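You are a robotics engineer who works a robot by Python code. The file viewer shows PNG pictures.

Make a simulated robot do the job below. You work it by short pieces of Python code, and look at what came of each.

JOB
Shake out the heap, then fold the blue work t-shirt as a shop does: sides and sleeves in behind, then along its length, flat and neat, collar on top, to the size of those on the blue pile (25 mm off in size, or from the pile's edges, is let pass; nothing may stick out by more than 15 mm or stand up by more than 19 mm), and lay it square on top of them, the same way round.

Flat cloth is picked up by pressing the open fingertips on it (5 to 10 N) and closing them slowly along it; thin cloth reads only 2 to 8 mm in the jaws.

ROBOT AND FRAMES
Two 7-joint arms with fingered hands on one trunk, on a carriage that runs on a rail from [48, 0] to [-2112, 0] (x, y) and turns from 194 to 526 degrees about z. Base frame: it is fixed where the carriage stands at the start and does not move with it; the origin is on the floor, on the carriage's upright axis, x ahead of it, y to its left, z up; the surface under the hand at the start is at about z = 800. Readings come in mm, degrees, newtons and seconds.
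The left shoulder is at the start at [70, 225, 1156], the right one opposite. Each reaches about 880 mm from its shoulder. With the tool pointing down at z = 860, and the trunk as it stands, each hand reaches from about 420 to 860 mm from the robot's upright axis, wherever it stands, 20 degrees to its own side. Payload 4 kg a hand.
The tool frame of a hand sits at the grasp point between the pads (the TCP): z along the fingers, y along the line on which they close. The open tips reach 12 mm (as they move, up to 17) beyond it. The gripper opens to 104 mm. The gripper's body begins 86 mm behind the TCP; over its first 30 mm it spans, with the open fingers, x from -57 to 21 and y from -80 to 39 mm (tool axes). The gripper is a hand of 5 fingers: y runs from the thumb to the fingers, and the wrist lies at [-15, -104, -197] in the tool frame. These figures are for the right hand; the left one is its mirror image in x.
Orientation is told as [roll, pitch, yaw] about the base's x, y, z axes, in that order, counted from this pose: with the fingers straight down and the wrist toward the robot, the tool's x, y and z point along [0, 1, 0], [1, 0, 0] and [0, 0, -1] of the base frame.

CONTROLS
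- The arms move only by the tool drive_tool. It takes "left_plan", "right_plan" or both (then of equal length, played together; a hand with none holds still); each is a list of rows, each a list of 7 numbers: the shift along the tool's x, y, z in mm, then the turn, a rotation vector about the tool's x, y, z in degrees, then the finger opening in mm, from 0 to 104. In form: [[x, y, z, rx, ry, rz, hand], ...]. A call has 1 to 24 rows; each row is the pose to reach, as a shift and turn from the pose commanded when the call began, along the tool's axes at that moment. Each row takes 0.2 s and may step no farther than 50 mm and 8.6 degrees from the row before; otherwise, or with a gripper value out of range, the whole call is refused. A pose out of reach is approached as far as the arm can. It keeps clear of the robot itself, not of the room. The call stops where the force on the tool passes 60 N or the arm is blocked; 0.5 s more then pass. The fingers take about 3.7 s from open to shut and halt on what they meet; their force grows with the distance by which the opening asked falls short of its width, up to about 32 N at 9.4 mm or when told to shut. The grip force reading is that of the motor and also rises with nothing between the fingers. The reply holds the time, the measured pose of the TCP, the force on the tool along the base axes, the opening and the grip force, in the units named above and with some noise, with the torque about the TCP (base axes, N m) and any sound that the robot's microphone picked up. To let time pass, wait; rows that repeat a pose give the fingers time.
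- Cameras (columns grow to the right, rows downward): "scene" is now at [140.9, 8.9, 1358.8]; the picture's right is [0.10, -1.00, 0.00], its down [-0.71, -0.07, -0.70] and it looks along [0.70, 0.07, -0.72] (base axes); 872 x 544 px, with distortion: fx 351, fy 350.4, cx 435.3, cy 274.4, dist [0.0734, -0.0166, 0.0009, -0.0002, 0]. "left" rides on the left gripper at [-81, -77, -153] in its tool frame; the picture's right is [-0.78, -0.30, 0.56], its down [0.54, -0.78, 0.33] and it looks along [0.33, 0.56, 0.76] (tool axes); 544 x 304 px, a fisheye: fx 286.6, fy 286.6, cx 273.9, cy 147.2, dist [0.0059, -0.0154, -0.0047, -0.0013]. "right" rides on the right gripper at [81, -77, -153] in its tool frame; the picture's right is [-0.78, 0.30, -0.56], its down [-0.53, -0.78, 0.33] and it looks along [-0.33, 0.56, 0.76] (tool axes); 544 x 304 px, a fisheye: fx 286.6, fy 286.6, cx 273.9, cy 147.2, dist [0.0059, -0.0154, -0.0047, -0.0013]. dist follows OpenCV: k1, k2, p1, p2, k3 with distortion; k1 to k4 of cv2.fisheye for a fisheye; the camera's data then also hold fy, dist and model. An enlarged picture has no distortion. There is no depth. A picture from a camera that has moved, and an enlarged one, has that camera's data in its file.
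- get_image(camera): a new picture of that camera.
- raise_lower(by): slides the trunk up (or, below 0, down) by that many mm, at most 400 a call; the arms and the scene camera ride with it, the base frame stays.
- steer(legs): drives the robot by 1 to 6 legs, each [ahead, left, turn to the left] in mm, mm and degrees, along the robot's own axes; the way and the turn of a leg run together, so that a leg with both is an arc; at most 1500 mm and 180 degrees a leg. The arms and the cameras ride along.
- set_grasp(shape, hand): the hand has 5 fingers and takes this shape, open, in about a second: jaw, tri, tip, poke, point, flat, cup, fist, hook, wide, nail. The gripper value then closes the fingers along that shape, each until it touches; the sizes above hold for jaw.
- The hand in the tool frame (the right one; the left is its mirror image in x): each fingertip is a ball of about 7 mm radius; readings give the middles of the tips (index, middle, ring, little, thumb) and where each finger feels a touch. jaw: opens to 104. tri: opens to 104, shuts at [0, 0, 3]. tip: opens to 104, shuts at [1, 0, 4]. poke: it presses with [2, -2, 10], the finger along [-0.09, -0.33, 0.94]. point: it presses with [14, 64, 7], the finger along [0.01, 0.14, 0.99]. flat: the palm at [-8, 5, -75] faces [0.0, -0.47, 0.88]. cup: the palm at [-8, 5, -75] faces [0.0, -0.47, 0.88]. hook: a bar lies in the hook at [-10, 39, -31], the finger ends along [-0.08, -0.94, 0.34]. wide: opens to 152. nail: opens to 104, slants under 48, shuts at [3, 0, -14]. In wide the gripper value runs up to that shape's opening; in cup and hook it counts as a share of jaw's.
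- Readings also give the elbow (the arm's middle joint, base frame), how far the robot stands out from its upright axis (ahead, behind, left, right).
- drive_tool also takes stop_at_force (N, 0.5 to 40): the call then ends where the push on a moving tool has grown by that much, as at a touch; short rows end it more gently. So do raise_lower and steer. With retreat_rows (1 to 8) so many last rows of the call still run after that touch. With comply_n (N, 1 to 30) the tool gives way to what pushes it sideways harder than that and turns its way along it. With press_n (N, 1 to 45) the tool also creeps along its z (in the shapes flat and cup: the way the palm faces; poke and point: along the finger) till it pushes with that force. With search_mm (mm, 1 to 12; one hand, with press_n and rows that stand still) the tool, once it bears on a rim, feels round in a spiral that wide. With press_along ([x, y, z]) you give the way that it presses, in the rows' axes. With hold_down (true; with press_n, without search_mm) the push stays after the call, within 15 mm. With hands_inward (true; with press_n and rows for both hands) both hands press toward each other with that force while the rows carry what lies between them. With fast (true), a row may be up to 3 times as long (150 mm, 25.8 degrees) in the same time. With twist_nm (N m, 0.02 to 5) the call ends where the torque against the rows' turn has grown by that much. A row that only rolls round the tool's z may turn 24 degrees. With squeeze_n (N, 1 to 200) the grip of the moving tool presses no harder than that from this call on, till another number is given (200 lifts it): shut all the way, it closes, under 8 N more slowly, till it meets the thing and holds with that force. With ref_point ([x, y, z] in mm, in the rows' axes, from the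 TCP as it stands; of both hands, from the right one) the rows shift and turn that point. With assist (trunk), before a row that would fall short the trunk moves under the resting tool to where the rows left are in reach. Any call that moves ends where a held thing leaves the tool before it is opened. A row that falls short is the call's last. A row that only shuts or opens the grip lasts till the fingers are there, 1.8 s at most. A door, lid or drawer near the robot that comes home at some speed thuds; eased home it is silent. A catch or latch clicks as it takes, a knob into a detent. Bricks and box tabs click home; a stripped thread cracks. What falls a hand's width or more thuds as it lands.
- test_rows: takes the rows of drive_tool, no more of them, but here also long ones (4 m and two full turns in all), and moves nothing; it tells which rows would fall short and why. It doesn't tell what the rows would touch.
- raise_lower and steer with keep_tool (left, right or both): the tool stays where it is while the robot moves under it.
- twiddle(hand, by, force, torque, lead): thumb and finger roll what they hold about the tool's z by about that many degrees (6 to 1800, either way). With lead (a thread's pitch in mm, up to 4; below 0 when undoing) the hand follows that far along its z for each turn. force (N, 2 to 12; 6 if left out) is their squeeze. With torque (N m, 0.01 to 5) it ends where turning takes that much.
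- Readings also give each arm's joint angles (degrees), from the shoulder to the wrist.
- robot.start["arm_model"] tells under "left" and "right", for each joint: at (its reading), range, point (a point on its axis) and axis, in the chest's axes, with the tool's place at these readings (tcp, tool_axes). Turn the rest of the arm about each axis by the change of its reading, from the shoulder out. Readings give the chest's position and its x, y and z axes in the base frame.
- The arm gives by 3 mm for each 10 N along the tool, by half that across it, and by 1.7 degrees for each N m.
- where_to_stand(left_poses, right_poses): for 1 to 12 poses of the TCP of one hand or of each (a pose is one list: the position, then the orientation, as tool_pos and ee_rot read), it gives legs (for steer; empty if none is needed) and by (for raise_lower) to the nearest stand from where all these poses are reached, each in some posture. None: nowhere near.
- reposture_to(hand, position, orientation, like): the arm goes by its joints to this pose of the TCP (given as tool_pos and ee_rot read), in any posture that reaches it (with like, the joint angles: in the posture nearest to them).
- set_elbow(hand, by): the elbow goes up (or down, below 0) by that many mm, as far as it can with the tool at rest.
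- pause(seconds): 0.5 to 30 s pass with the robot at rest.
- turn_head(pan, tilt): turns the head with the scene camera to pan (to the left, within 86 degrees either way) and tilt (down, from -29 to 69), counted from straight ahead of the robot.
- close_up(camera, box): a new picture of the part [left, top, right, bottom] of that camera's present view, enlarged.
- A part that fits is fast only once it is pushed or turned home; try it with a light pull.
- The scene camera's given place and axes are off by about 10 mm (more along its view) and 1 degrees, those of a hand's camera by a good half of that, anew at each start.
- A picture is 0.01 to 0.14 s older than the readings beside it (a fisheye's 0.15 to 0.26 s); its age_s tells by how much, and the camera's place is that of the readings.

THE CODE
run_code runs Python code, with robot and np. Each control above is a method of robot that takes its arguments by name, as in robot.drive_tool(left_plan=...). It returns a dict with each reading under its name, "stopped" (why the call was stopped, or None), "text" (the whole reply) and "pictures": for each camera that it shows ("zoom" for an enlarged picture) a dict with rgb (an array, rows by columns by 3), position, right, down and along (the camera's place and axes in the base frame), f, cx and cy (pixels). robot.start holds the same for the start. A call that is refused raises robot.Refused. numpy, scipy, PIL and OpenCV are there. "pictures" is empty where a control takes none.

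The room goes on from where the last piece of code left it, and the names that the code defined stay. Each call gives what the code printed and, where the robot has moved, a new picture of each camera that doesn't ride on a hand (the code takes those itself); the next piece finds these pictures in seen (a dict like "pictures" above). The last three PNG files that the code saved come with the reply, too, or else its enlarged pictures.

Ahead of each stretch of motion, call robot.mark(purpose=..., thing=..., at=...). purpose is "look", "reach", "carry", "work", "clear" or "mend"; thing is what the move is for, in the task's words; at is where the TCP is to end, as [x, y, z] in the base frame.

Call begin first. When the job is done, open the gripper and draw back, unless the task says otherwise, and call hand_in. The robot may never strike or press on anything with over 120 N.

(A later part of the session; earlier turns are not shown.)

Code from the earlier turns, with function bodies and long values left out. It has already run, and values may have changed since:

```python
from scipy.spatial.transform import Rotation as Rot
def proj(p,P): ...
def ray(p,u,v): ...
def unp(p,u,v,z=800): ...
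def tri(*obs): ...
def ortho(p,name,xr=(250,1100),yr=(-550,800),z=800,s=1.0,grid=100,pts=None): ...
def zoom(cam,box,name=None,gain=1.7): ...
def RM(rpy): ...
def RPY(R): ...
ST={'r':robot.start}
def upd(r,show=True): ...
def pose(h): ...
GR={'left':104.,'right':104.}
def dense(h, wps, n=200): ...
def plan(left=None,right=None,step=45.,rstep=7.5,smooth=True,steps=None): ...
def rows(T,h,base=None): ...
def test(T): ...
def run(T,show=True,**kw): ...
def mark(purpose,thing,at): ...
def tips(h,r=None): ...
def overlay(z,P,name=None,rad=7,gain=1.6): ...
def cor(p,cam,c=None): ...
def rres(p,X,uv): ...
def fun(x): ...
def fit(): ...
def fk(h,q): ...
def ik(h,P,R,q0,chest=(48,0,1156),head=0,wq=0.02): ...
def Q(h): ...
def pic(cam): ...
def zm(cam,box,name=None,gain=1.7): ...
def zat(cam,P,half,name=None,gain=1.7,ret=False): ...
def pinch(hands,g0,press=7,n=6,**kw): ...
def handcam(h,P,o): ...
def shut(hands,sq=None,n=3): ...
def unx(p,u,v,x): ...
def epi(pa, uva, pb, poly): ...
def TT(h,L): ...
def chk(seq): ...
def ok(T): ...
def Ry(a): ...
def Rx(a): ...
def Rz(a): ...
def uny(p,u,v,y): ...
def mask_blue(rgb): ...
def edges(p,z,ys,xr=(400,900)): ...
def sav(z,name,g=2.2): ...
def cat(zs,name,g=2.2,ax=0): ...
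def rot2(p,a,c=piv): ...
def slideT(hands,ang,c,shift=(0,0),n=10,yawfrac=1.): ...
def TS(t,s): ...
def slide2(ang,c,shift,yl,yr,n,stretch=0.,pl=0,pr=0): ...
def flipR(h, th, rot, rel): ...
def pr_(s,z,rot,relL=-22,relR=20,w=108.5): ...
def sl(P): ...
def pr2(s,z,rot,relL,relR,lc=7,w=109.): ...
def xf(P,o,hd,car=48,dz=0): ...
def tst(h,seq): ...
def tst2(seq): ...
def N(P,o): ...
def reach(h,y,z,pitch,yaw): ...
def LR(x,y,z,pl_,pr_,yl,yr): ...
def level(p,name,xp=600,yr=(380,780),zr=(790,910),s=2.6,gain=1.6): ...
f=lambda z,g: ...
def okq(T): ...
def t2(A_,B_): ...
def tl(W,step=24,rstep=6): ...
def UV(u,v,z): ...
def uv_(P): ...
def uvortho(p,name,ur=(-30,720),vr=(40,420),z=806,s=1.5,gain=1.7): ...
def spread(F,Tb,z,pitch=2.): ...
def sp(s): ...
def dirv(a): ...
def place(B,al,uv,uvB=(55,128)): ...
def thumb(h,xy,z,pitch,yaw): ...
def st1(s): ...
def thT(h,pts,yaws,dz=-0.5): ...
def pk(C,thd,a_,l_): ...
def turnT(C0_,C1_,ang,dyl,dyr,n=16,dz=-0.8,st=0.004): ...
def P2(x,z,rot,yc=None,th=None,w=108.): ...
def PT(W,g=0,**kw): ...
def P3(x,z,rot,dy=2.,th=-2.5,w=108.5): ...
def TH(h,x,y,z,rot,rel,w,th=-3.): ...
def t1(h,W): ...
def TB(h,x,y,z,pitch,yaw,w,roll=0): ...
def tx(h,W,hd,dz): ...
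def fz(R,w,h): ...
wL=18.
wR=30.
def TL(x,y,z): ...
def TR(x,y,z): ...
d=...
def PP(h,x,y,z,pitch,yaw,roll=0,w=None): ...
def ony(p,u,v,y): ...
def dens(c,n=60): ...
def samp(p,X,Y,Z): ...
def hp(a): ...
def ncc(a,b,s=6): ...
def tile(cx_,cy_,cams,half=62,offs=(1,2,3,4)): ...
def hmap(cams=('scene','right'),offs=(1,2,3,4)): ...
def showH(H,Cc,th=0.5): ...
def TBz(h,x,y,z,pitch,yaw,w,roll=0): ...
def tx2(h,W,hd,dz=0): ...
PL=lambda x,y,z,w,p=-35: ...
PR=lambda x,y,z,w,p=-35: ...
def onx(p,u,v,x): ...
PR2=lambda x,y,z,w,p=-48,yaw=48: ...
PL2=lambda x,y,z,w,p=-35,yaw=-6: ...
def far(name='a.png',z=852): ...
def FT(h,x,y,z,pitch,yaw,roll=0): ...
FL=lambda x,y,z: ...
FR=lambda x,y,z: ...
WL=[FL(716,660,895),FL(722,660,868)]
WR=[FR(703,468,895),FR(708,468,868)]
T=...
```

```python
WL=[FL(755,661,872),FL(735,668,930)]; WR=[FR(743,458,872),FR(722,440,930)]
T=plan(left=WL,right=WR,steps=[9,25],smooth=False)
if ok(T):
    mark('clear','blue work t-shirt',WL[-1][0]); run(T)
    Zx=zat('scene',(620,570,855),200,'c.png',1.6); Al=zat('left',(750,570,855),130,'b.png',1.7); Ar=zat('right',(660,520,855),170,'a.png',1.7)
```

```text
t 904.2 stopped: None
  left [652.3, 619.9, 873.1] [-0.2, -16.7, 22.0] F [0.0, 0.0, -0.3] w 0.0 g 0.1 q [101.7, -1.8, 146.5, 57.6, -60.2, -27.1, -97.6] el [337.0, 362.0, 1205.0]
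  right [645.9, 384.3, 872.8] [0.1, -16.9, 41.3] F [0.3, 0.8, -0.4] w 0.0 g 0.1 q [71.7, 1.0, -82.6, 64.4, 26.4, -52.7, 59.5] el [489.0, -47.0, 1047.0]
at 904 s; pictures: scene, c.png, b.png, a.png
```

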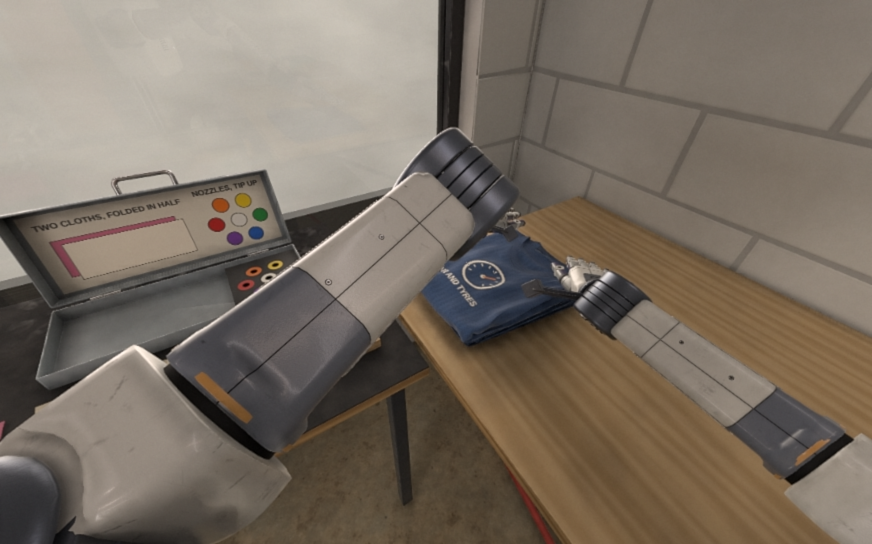

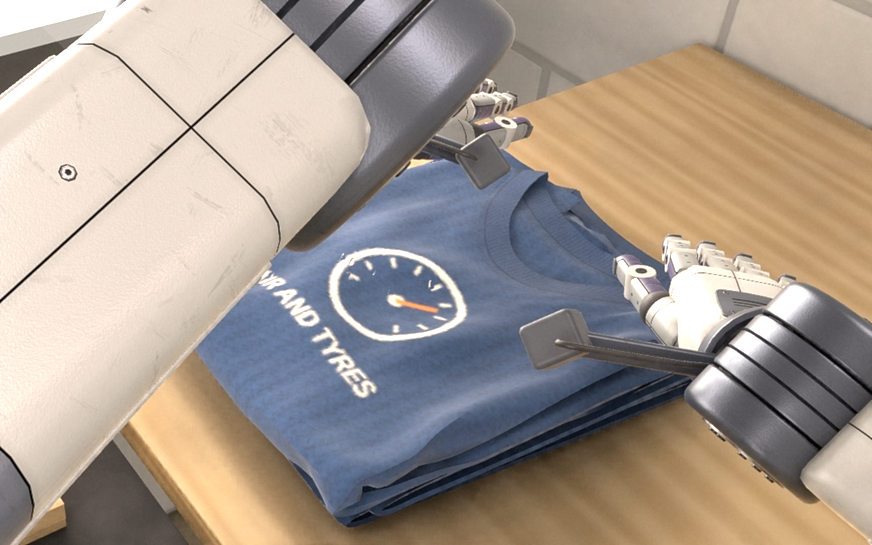

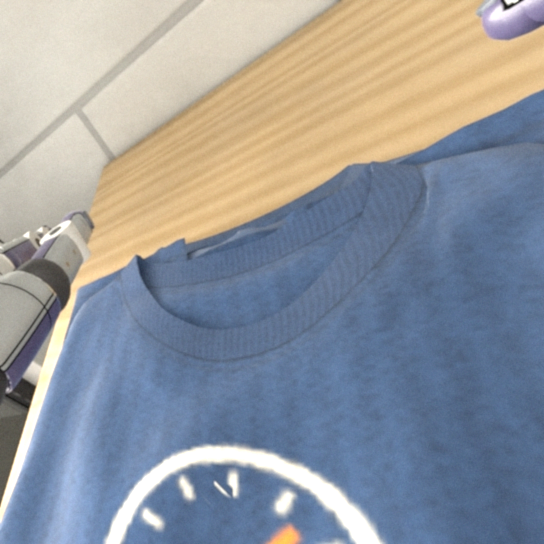

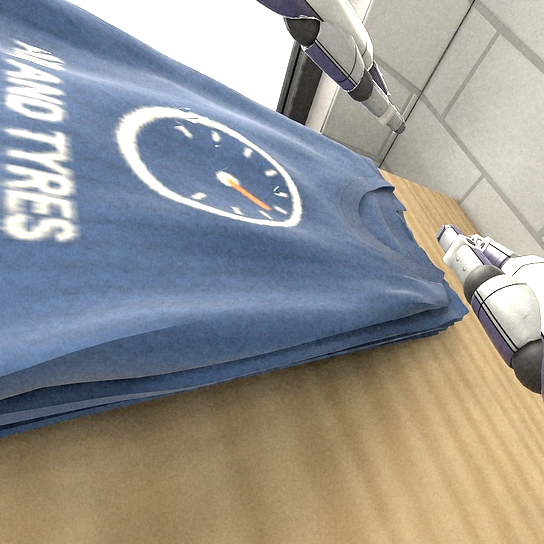

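```python
print(tri((Zx,397,300),(Ar,229,180)), unp(Zx,340,515,840), unp(Zx,547,173,858))
mark('reach','blue work t-shirt',TL(716,663,882)[0])
for h in('left','right'): upd(robot.set_grasp(shape='jaw',hand=h),False); GR[h]=ST['r'][h+'_gripper_width']
print(tips('left').round(),tips('right').round())
WL=TL(716,663,882+140); WR=TR(700,457,882+140)
T=plan(left=[WL],right=[WR],step=22,rstep=4)
ch=np.array(ST['r']['chest position'],float); hd=ST['r']['robot x, y, heading'][2]
print(len(T['left']),ok(T))
chk([(ch,hd,WL,WR),(ch-[0,0,140],hd,TL(716,663,882),TR(700,457,882)),(ch-[0,0,140],hd,TL(716,663,855),TR(700,457,855)),(ch-[0,0,140],hd,TL(765,663,855),TR(755,450,855))])
```

```text
(array([572.24, 561.46, 855.66]), [0.5, 0.5]) [435.6 439.2 840. ] [771.8  621.25 858.  ]
[[707. 635. 887.]
 [702. 651. 887.]
 [696. 667. 890.]
 [682. 678. 908.]
 [595. 600. 855.]] [[686. 427. 888.]
 [697. 415. 886.]
 [710. 402. 890.]
 [713. 384. 910.]
 [605. 355. 853.]]
9 True
 l q[102, -6, 131, 49, -21, -30, -129] e0 el[343, 341, 1209] wr[534, 579, 1110] r q[78, -7, -70, 47, 13, -34, 76] e0 el[477, -2, 1087] wr[589, 297, 1116]
 l q[102, -6, 131, 49, -21, -30, -129] e0 el[343, 341, 1069] wr[534, 579, 970] r q[78, -7, -70, 47, 13, -34, 76] e0 el[477, -2, 947] wr[589, 297, 976]
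 l q[99, -6, 130, 48, -17, -31, -132] e0 el[345, 343, 1051] wr[534, 579, 943] r q[75, -7, -70, 46, 9, -32, 78] e0 el[472, -1, 932] wr[589, 297, 949]
 l q[89, 4, 132, 15, -36, -12, -113] e0 el[323, 399, 991] wr[583, 579, 943] r q[80, -13, -72, 23, 24, -17, 66] e0 el[457, 30, 962] wr[644, 290, 949]
at 906 s; pictures: scene
```

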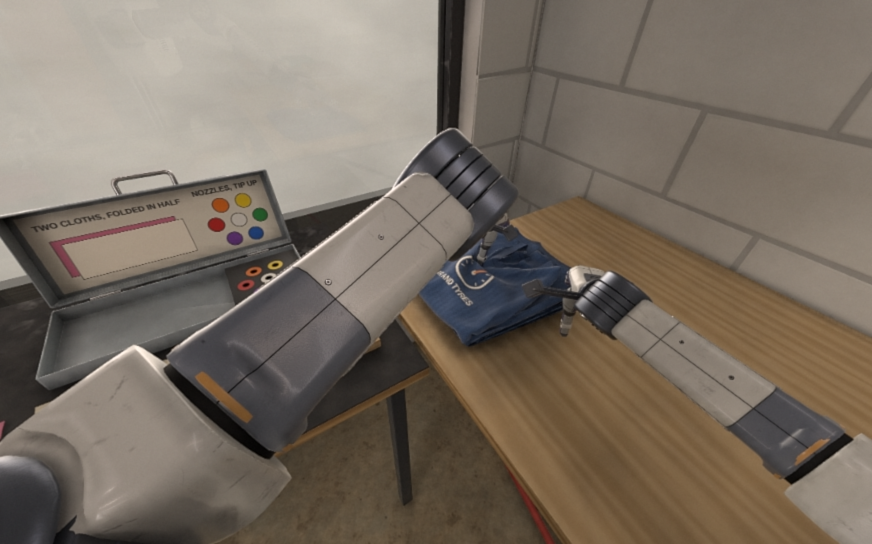

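```python
print(ST['r']['left_wrist_force'])
Zx=zat('scene',(620,570,855),200,'c.png',1.6); Al=zat('left',(660,590,855),150,'b.png',1.7); Ar=zat('right',(640,560,855),170,'a.png',1.7)
```

```text
[0.3, -0.9, 1.8]
at 907 s; pictures: c.png, b.png, a.png
```

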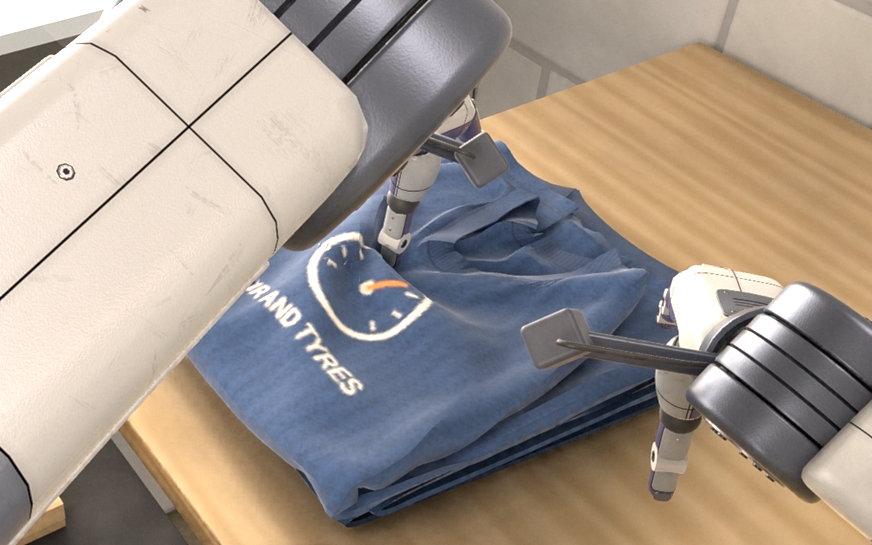

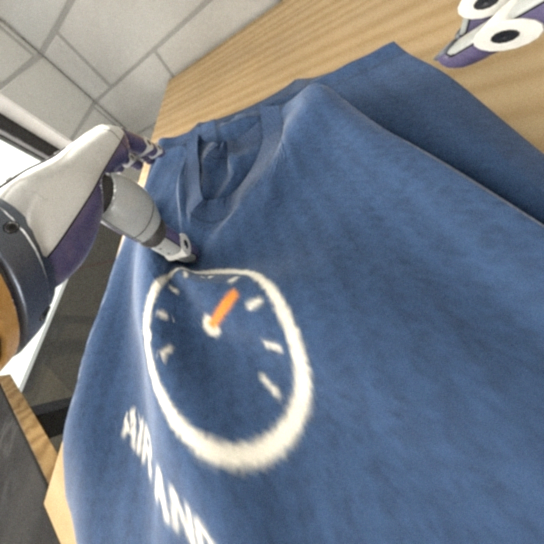

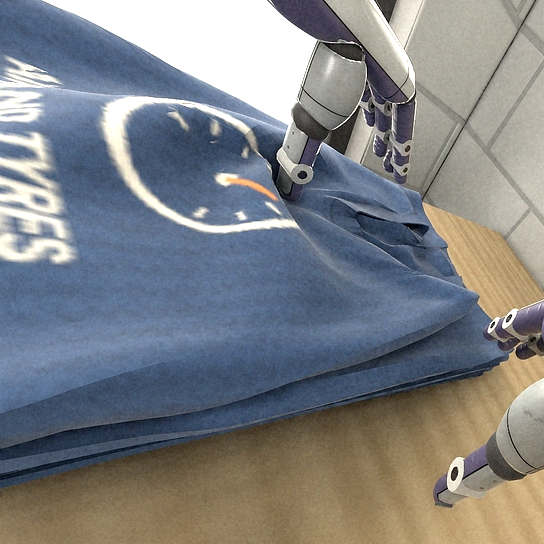

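```python
print(tri((Zx,367,287),(Ar,224,179),(Al,211,324)))
P,R=pose('left'); dl=(R.T@np.array([0,0,-1.])).tolist()
W=[(P+[40,-34,0],R,GR['left'])]
T=plan(left=W,step=4,smooth=False)
if ok(T):
    mark('mend','blue work t-shirt',W[-1][0]); run(T,press_n=3,press_along=dl); print(tips('left').round())
    Zx=zat('scene',(620,570,855),200,'c.png',1.6); Al=zat('left',(700,570,855),150,'b.png',1.7); Ar=zat('right',(660,560,855),170,'a.png',1.7)
```

```text
(array([556.22, 575.35, 863.54]), [1.1, 1.5, 1.3])
t 910.2 stopped: None
  left [691.0, 585.8, 870.0] [-0.2, -16.3, 21.6] F [-1.2, 1.0, 2.5] w 92.1 g 0.0 q [98.9, -5.1, 146.3, 50.9, -67.3, -22.5, -86.5] el [346.0, 344.0, 1188.0]
  right [646.3, 384.4, 872.5] [0.1, -16.9, 41.3] F [0.1, 1.0, -0.2] w 103.3 g 0.0 q [71.6, 0.9, -82.6, 64.2, 26.5, -52.5, 59.4] el [489.0, -47.0, 1047.0]
[[740. 599. 880.]
 [738. 616. 882.]
 [731. 632. 886.]
 [718. 643. 901.]
 [643. 567. 853.]]
at 911 s; pictures: scene, c.png, b.png, a.png
```

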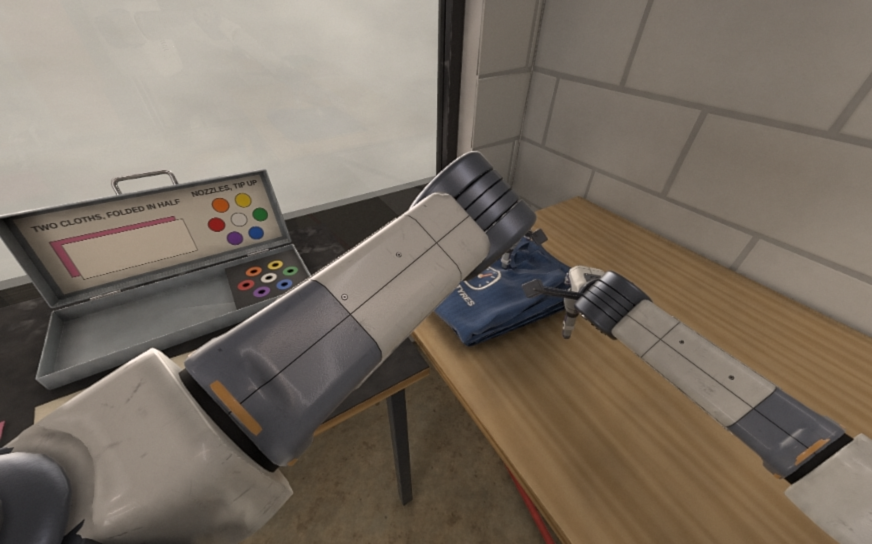

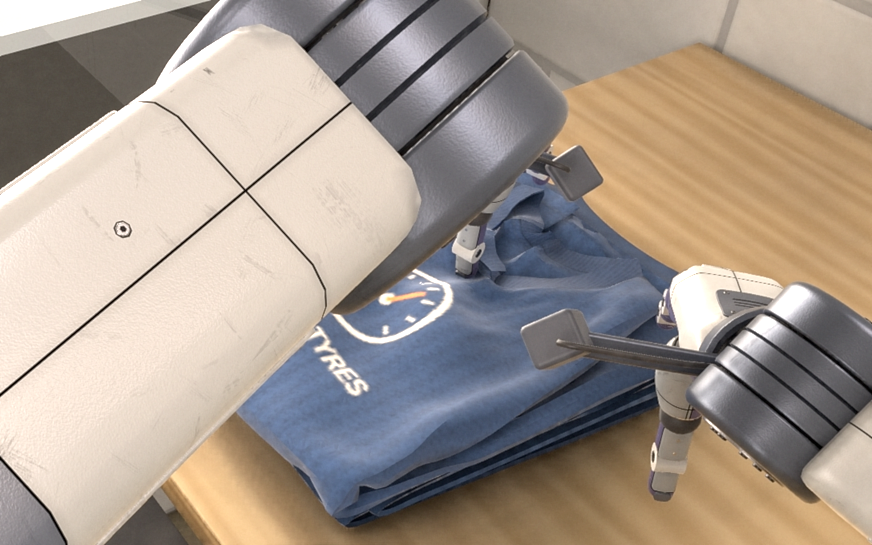

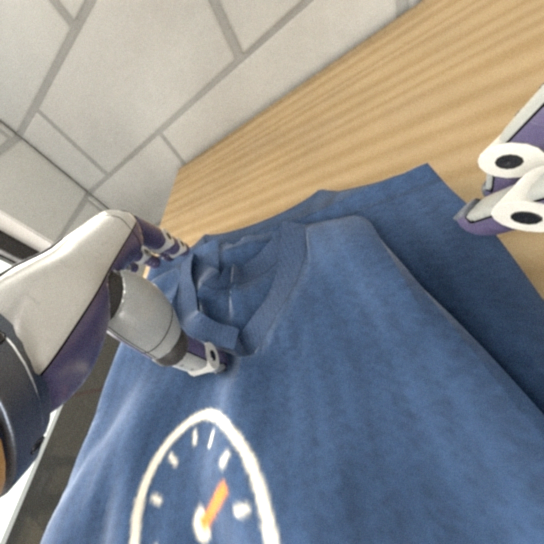

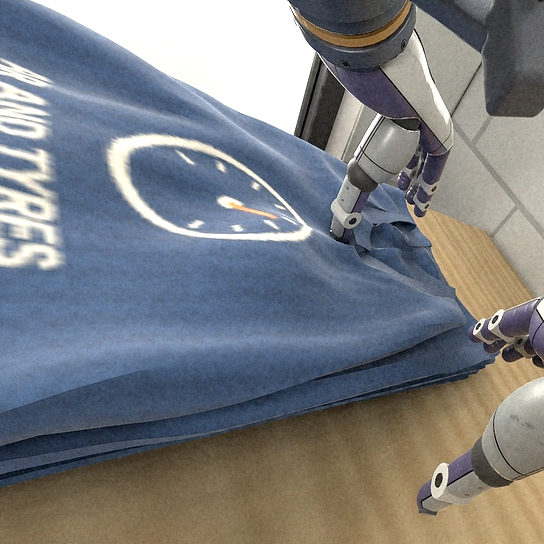

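```python
P,R=pose('left'); Pr,Rr=pose('right')
WL=[(P+[0,0,30],R,92),((560,690,1030),(0,-14,12),60)]
WR=[(Pr+[0,-8,22],Rr,96),((690,320,960),(0,-24,58),60)]
T=plan(left=WL,right=WR,steps=[12,40],rstep=7,smooth=False)
if ok(T):
    mark('mend','blue work t-shirt',WL[-1][0]); run(T)
    Zt=zat('scene',(630,560,855),210,'a.png',1.6)
    ortho(Zt,'b.png',xr=(400,840),yr=(380,760),z=856,s=2.2,grid=50)
    S1=zat('scene',(730,560,856),105,'c.png',1.7)
```

```text
t 913.9 stopped: None
  left [560.4, 689.6, 1029.6] [0.3, -14.3, 11.9] F [0.1, -0.2, -0.4] w 60.5 g 0.1 q [116.2, 4.2, 130.5, 62.7, -79.5, -53.5, -87.3] el [297.0, 388.0, 1290.0]
  right [690.4, 321.0, 960.5] [0.0, -24.1, 57.8] F [0.2, 0.7, -0.4] w 59.9 g 0.1 q [78.3, 18.9, -81.0, 76.6, 46.8, -37.1, 36.2] el [527.0, -146.0, 1089.0]
at 914 s; pictures: scene, a.png, b.png, c.png
```

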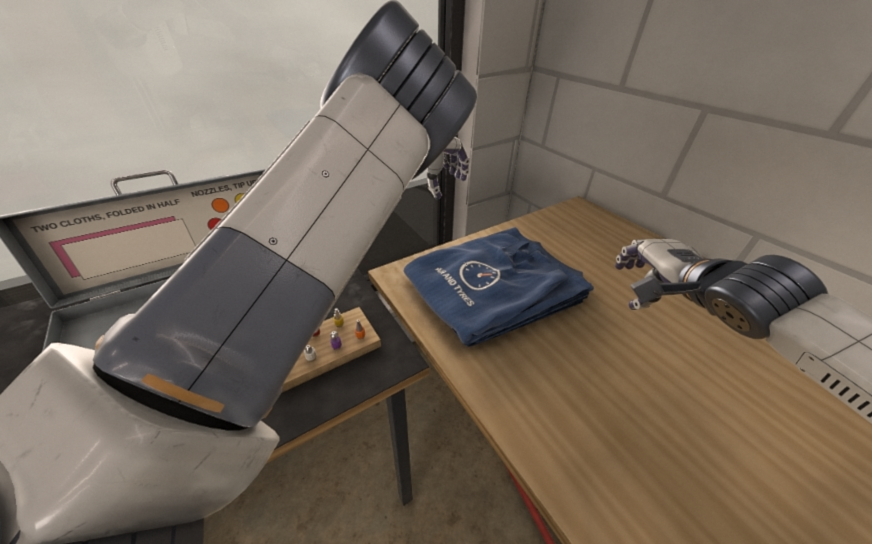

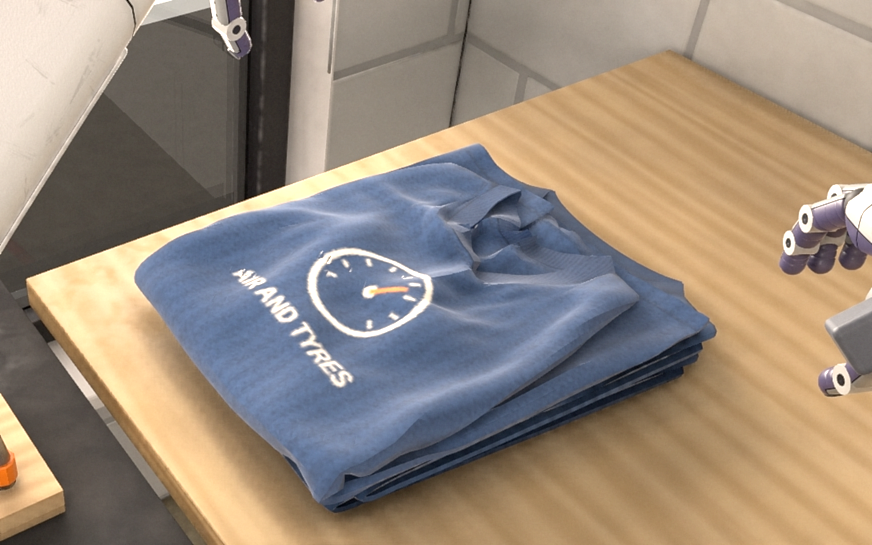

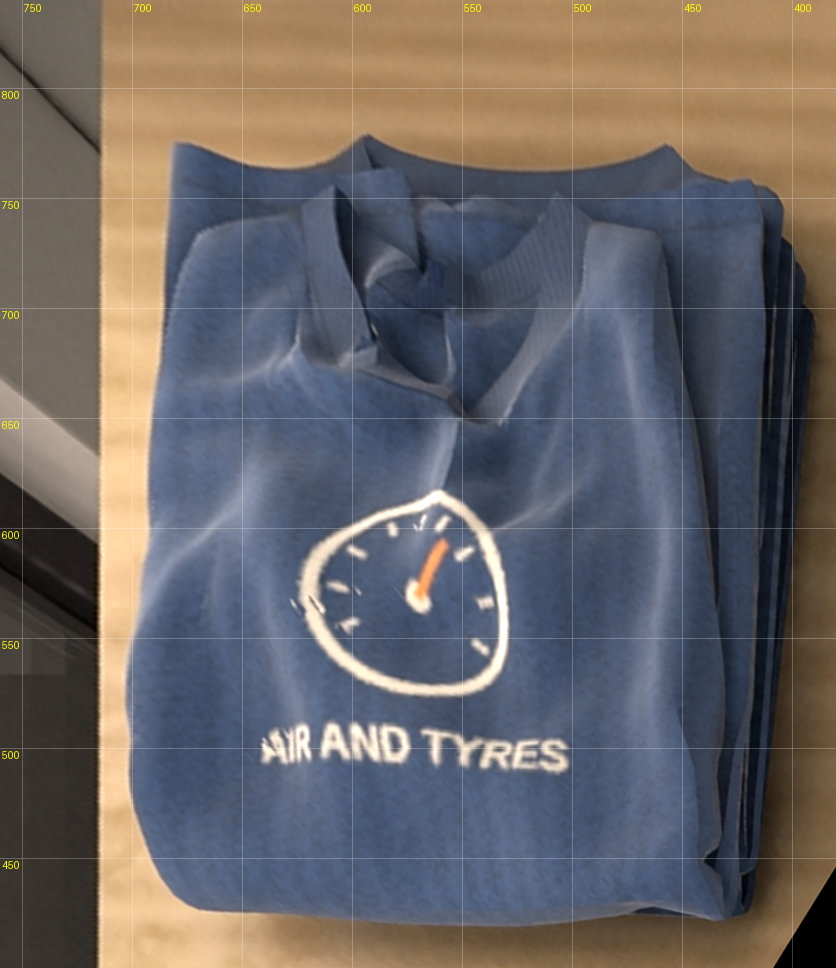

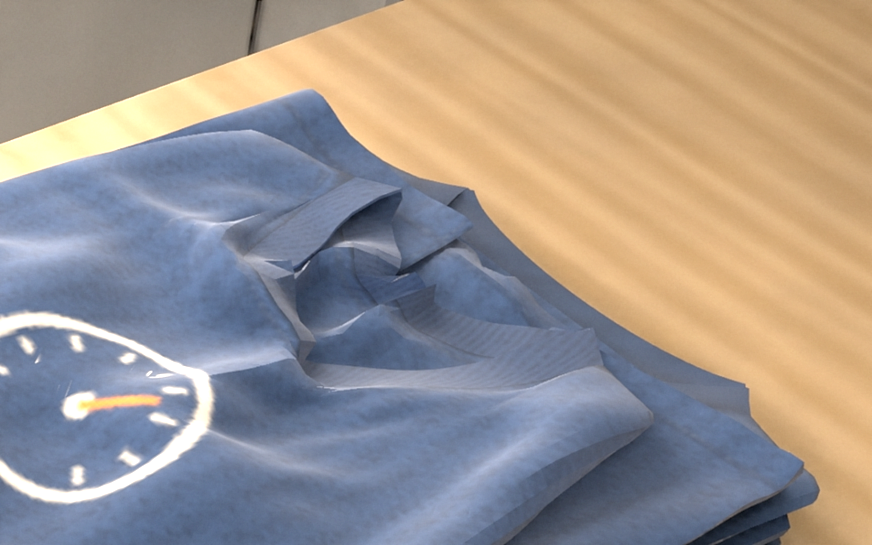

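```python
WL=TL(698,654,886+145); WR=TR(698,477,886+145)
T=plan(left=[WL],right=[WR],step=30,rstep=6)
ch=np.array(ST['r']['chest position'],float); hd=ST['r']['robot x, y, heading'][2]
print(len(T['left']),ok(T))
chk([(ch,hd,WL,WR),(ch-[0,0,145],hd,TL(698,654,855),TR(698,477,855)),(ch-[0,0,145],hd,TL(762,670,855),TR(756,448,855))])
print((WL[0]+WL[1]@np.array([-81,-77,-153.])).round(),(WR[0]+WR[1]@np.array([81,-77,-153.])).round())
```

```text
7 True
 l q[105, -10, 129, 58, -19, -35, -130] e0 el[347, 320, 1225] wr[516, 570, 1119] r q[79, -12, -67, 39, 13, -32, 72] e0 el[461, 24, 1095] wr[587, 317, 1125]
 l q[101, -10, 129, 57, -15, -36, -133] e0 el[350, 322, 1060] wr[516, 570, 943] r q[76, -13, -67, 38, 8, -30, 75] e0 el[456, 24, 935] wr[587, 317, 949]
 l q[89, 5, 129, 14, -38, -13, -108] e0 el[320, 404, 986] wr[580, 586, 943] r q[80, -13, -68, 25, 23, -19, 63] e0 el[460, 26, 955] wr[645, 288, 949]
[ 596.  507. 1080.] [ 562.  422. 1142.]
at 914 s; pictures: scene
```

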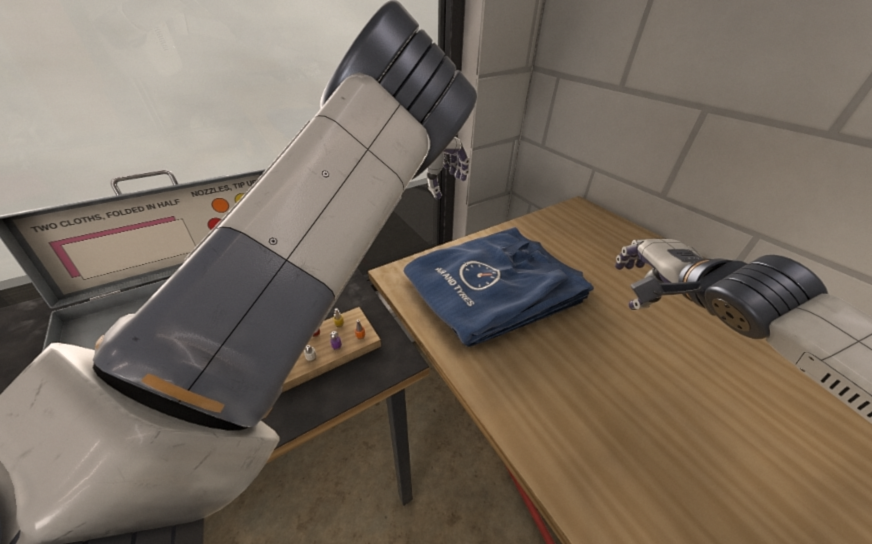

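```python
mark('mend','blue work t-shirt',TL(698,654,856)[0])
run(T,False); upd(robot.raise_lower(by=-145),False)
print(tips('left')[4],tips('right')[4])
run(plan(left=[TL(698,654,860)],right=[TR(698,477,860)],step=10),False)
r=upd(robot.drive_tool(left_plan=[[0,0,0,0,0,0,wL]]*5,right_plan=[[0,0,0,0,0,0,wR]]*5,press_n=7,press_along=d.tolist()))
print(tips('left')[4],tips('right')[4])
Al=zat('left',(730,620,855),80,'a.png',1.8); Ar=zat('right',(720,520,855),90,'b.png',1.8)
Zu=zat('scene',(640,560,855),190,'c.png',1.6)
```

```text
[697.85 654.99 887.54] [698.06 477.07 886.35]
t 922.4 stopped: None
  left [709.3, 653.3, 866.6] [21.4, -40.9, 7.7] F [-1.1, 0.8, 4.3] w 17.6 g 0.0 q [106.5, -3.4, 145.7, 57.2, -17.6, -33.0, -148.6] el [335.0, 351.0, 1088.0]
  right [712.1, 482.2, 867.2] [25.2, -35.9, 24.8] F [0.5, -0.3, 5.0] w 28.6 g 0.0 q [80.8, -11.4, -82.7, 38.0, 13.8, -28.2, 87.8] el [464.0, 21.0, 957.0]
[698.93 653.69 856.11] [696.86 477.53 853.88]
at 922 s; pictures: scene, a.png, b.png, c.png
```

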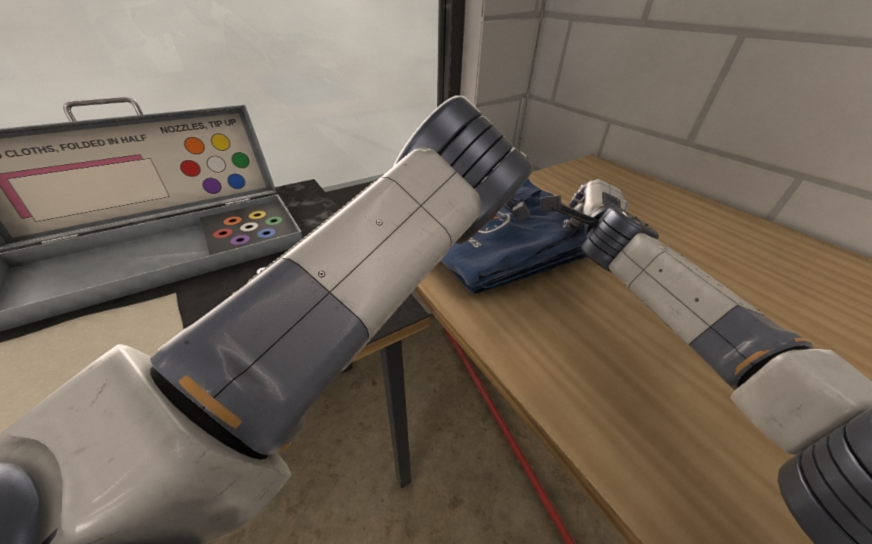

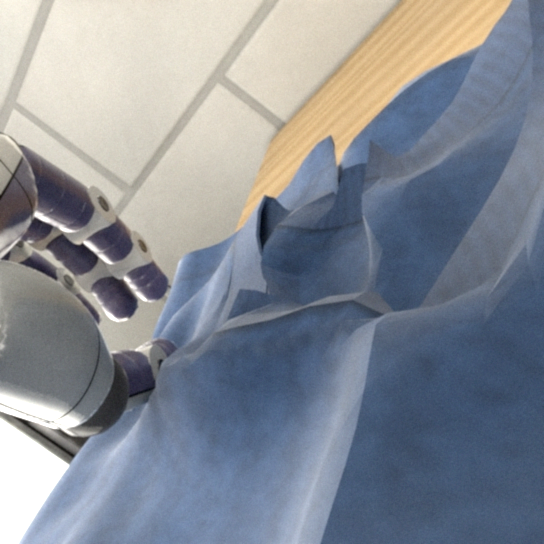

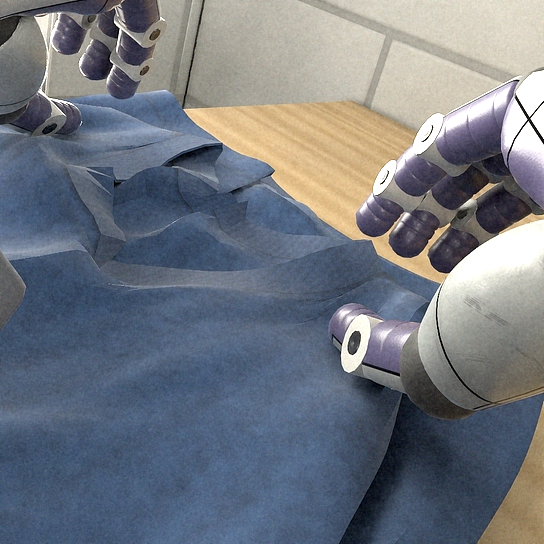

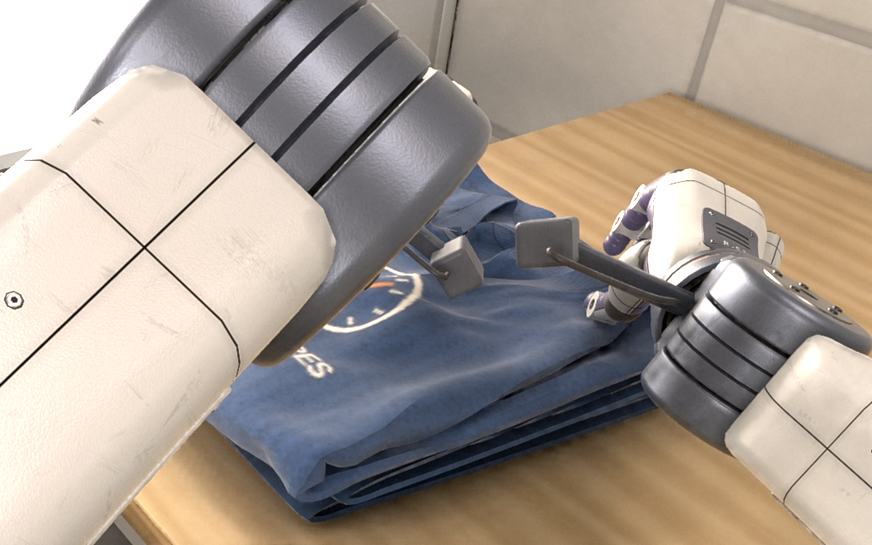

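```python
mark('mend','blue work t-shirt',TL(735,671,856)[0])
T=plan(left=[TL(712,668,855),TL(735,671,855)],right=[TR(710,449,853),TR(733,443,853)],step=4,smooth=True)
r=run(T,press_n=7,press_along=d.tolist())
print(tips('left')[4],tips('right')[4])
Al=zat('left',(760,620,855),80,'a.png',1.8); Ar=zat('right',(750,530,855),100,'b.png',1.8)
Zu=zat('scene',(640,560,855),190,'c.png',1.6)
```

```text
t 925.7 stopped: None
  left [745.6, 670.4, 867.6] [20.4, -41.1, 8.3] F [-3.6, -1.3, 5.8] w 15.7 g 0.2 q [98.7, 2.0, 146.6, 36.2, -26.2, -22.2, -139.2] el [330.0, 384.0, 1042.0]
  right [743.6, 452.2, 869.5] [25.7, -35.9, 24.8] F [-4.6, 4.1, 6.6] w 31.4 g 0.0 q [81.0, -6.8, -82.2, 39.1, 17.8, -24.8, 83.8] el [479.0, -2.0, 957.0]
[735.15 670.42 854.66] [728.4  444.82 852.42]
at 926 s; pictures: scene, a.png, b.png, c.png
```

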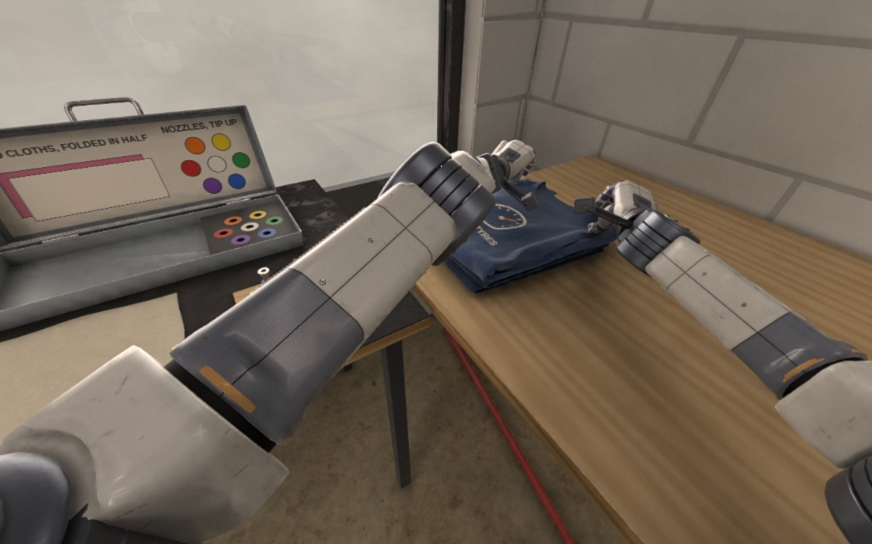

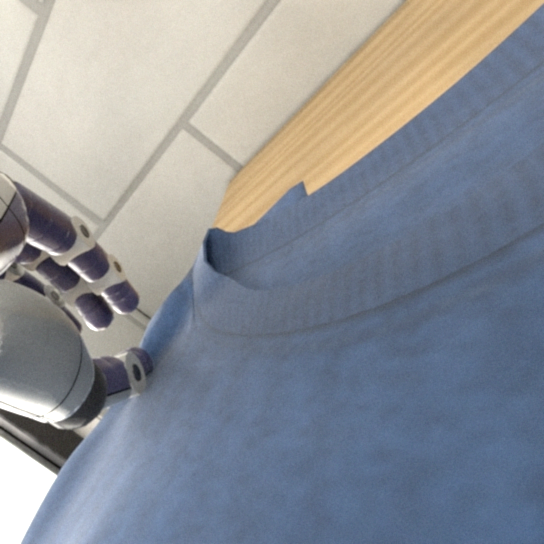

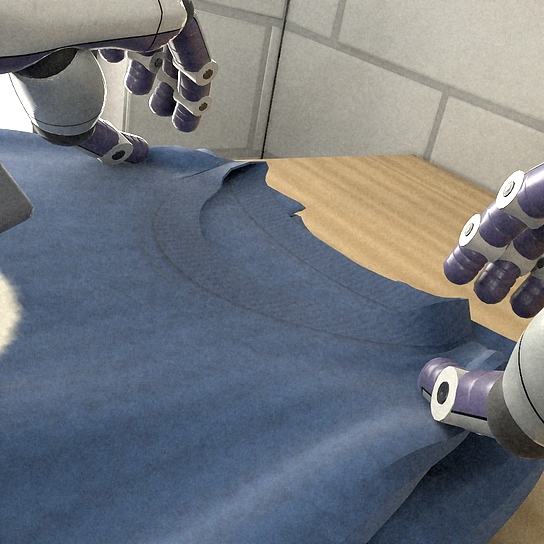

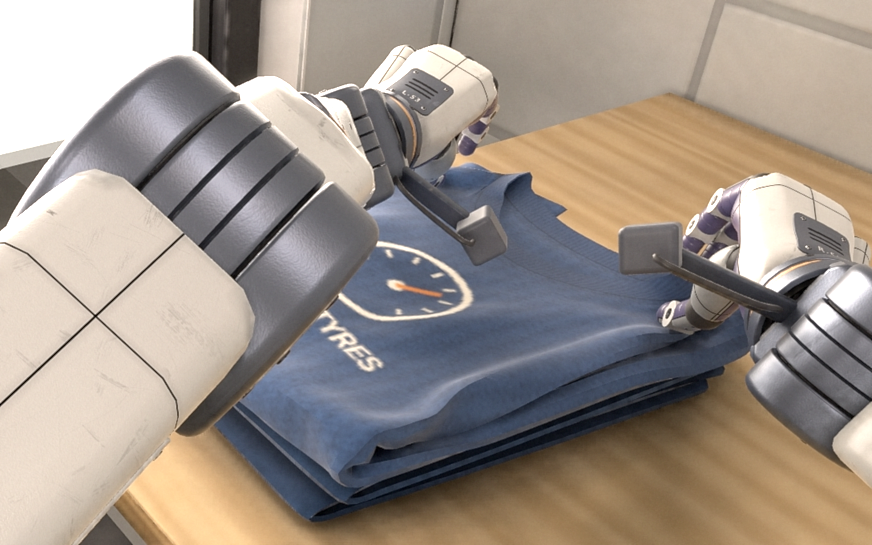

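```python
print('tipL',tri((Zu,530,173),(Ar,267,162),(Al,210,230))); print('flap',tri((Zu,567,208),(Ar,305,207),(Al,304,183)))
print('tipR',unp(Ar,469,300,853).round(),'fold',unp(Zu,340,483,848).round(),'hub',unp(Zu,396,286,856).round(),'hemL',unp(Zu,470,163,850).round())
ortho(Zu,'a.png',xr=(420,840),yr=(380,740),z=852,s=2.2,grid=25)
Ar2=zat('right',(750,440,850),60,'b.png',1.9)
```

```text
tipL (array([789.53, 627.45, 861.69]), [1.5, 1.0, 0.6])
flap (array([785.66, 584.16, 851.51]), [1.0, 0.7, 0.6])
tipR [792. 471. 853.] fold [453. 432. 848.] hub [599. 560. 856.] hemL [780. 681. 850.]
at 926 s; pictures: a.png, b.png
```

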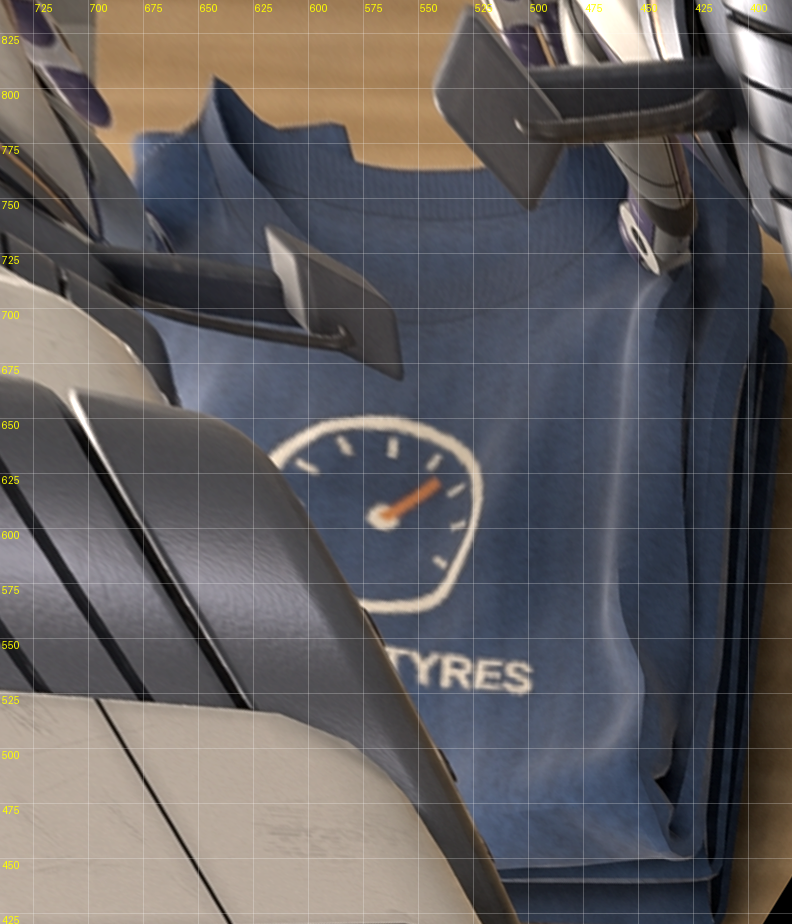

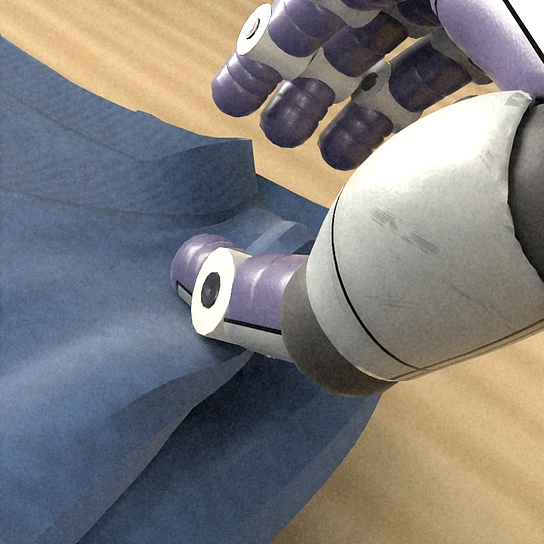

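```python
mark('work','blue work t-shirt',TL(763,669,856)[0])
T=plan(left=[TL(763,669,854.5)],right=[TR(759,448,852)],step=4,smooth=False)
r=run(T,press_n=7,press_along=d.tolist())
print(tips('left')[4],tips('right')[4])
Al=zat('left',(780,620,855),80,'a.png',1.8); Ar=zat('right',(770,530,855),100,'b.png',1.8)
Zu=zat('scene',(640,560,855),190,'c.png',1.6)
```

```text
t 928.5 stopped: None
  left [771.8, 669.6, 868.1] [21.1, -40.8, 8.3] F [-2.2, 0.0, 5.5] w 17.9 g 0.1 q [87.6, 7.7, 143.9, 8.4, -59.3, -9.4, -101.4] el [314.0, 414.0, 975.0]
  right [776.6, 453.3, 868.7] [24.7, -35.8, 25.1] F [-3.3, 2.0, 7.0] w 29.7 g 0.1 q [83.5, -16.1, -85.0, 15.5, 41.3, -12.9, 62.3] el [448.0, 43.0, 971.0]
[761.35 667.44 855.19] [760.62 447.05 852.78]
at 929 s; pictures: scene, a.png, b.png, c.png
```

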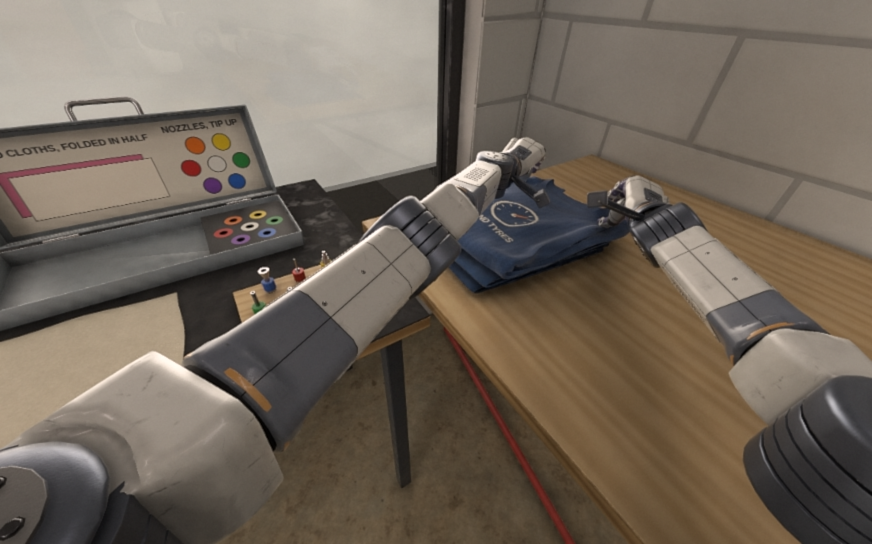

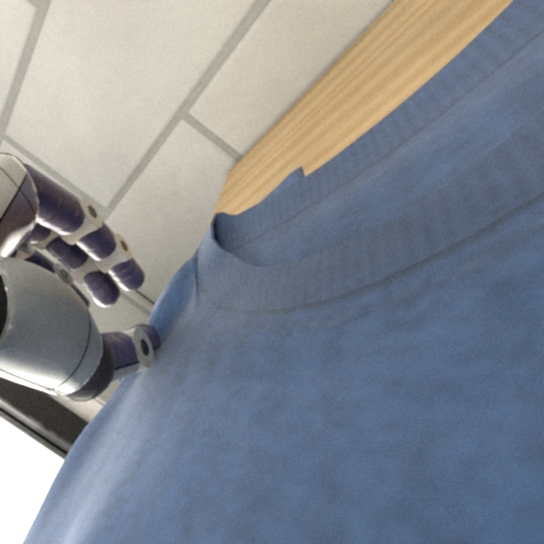

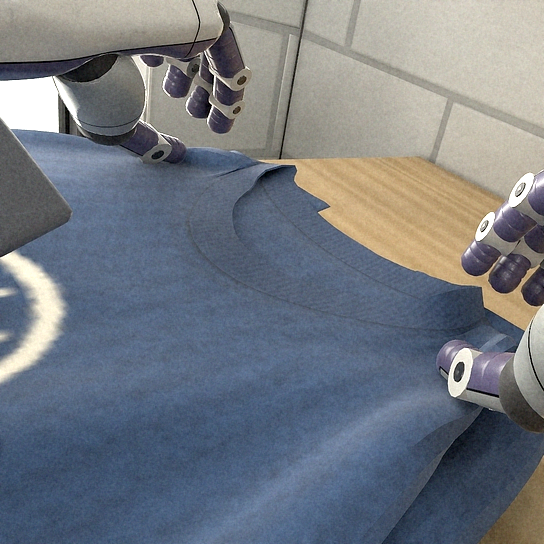

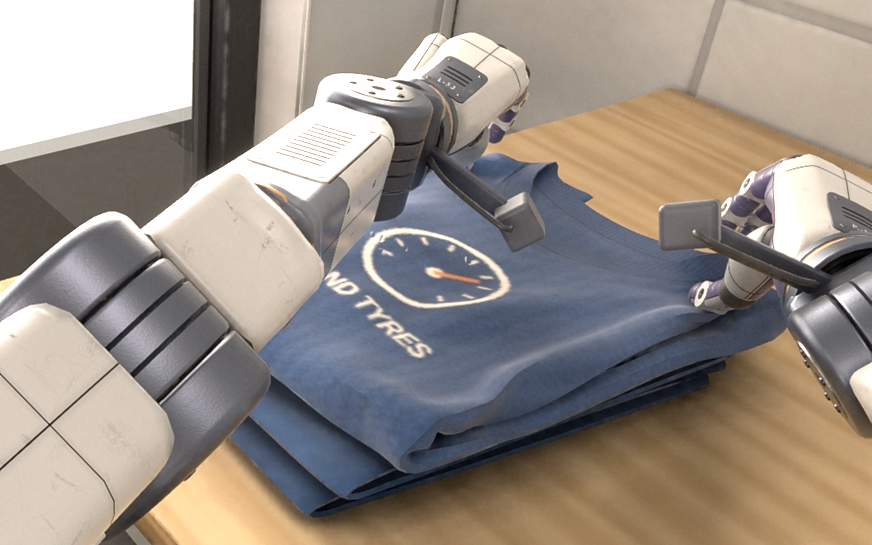

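```python
print('tipL',tri((Zu,556,162),(Ar,295,166),(Al,217,214))); print('flap',tri((Zu,592,197),(Ar,329,206),(Al,302,168)))
print('tipR',unp(Ar,482,288,853).round(),'fold',unp(Zu,400,465,848).round(),'hub',unp(Zu,434,272,856).round(),'hemL',unp(Zu,497,154,850).round(), 'pile corner',unp(Zu,347,498,830).round())
ortho(Zu,'a.png',xr=(420,860),yr=(360,740),z=852,s=2.2,grid=25)
Ar2=zat('right',(770,440,850),70,'b.png',1.9); Zw=zat('scene',(520,450,850),80,'c.png',1.8)
```

```text
tipL (array([821.64, 631.22, 858.31]), [2.0, 1.4, 1.2])
flap (array([813.25, 584.94, 850.79]), [2.2, 1.1, 1.1])
tipR [823. 473. 853.] fold [490. 427. 848.] hub [632. 560. 856.] hemL [810. 681. 850.] pile corner [463. 436. 830.]
at 929 s; pictures: a.png, b.png, c.png
```

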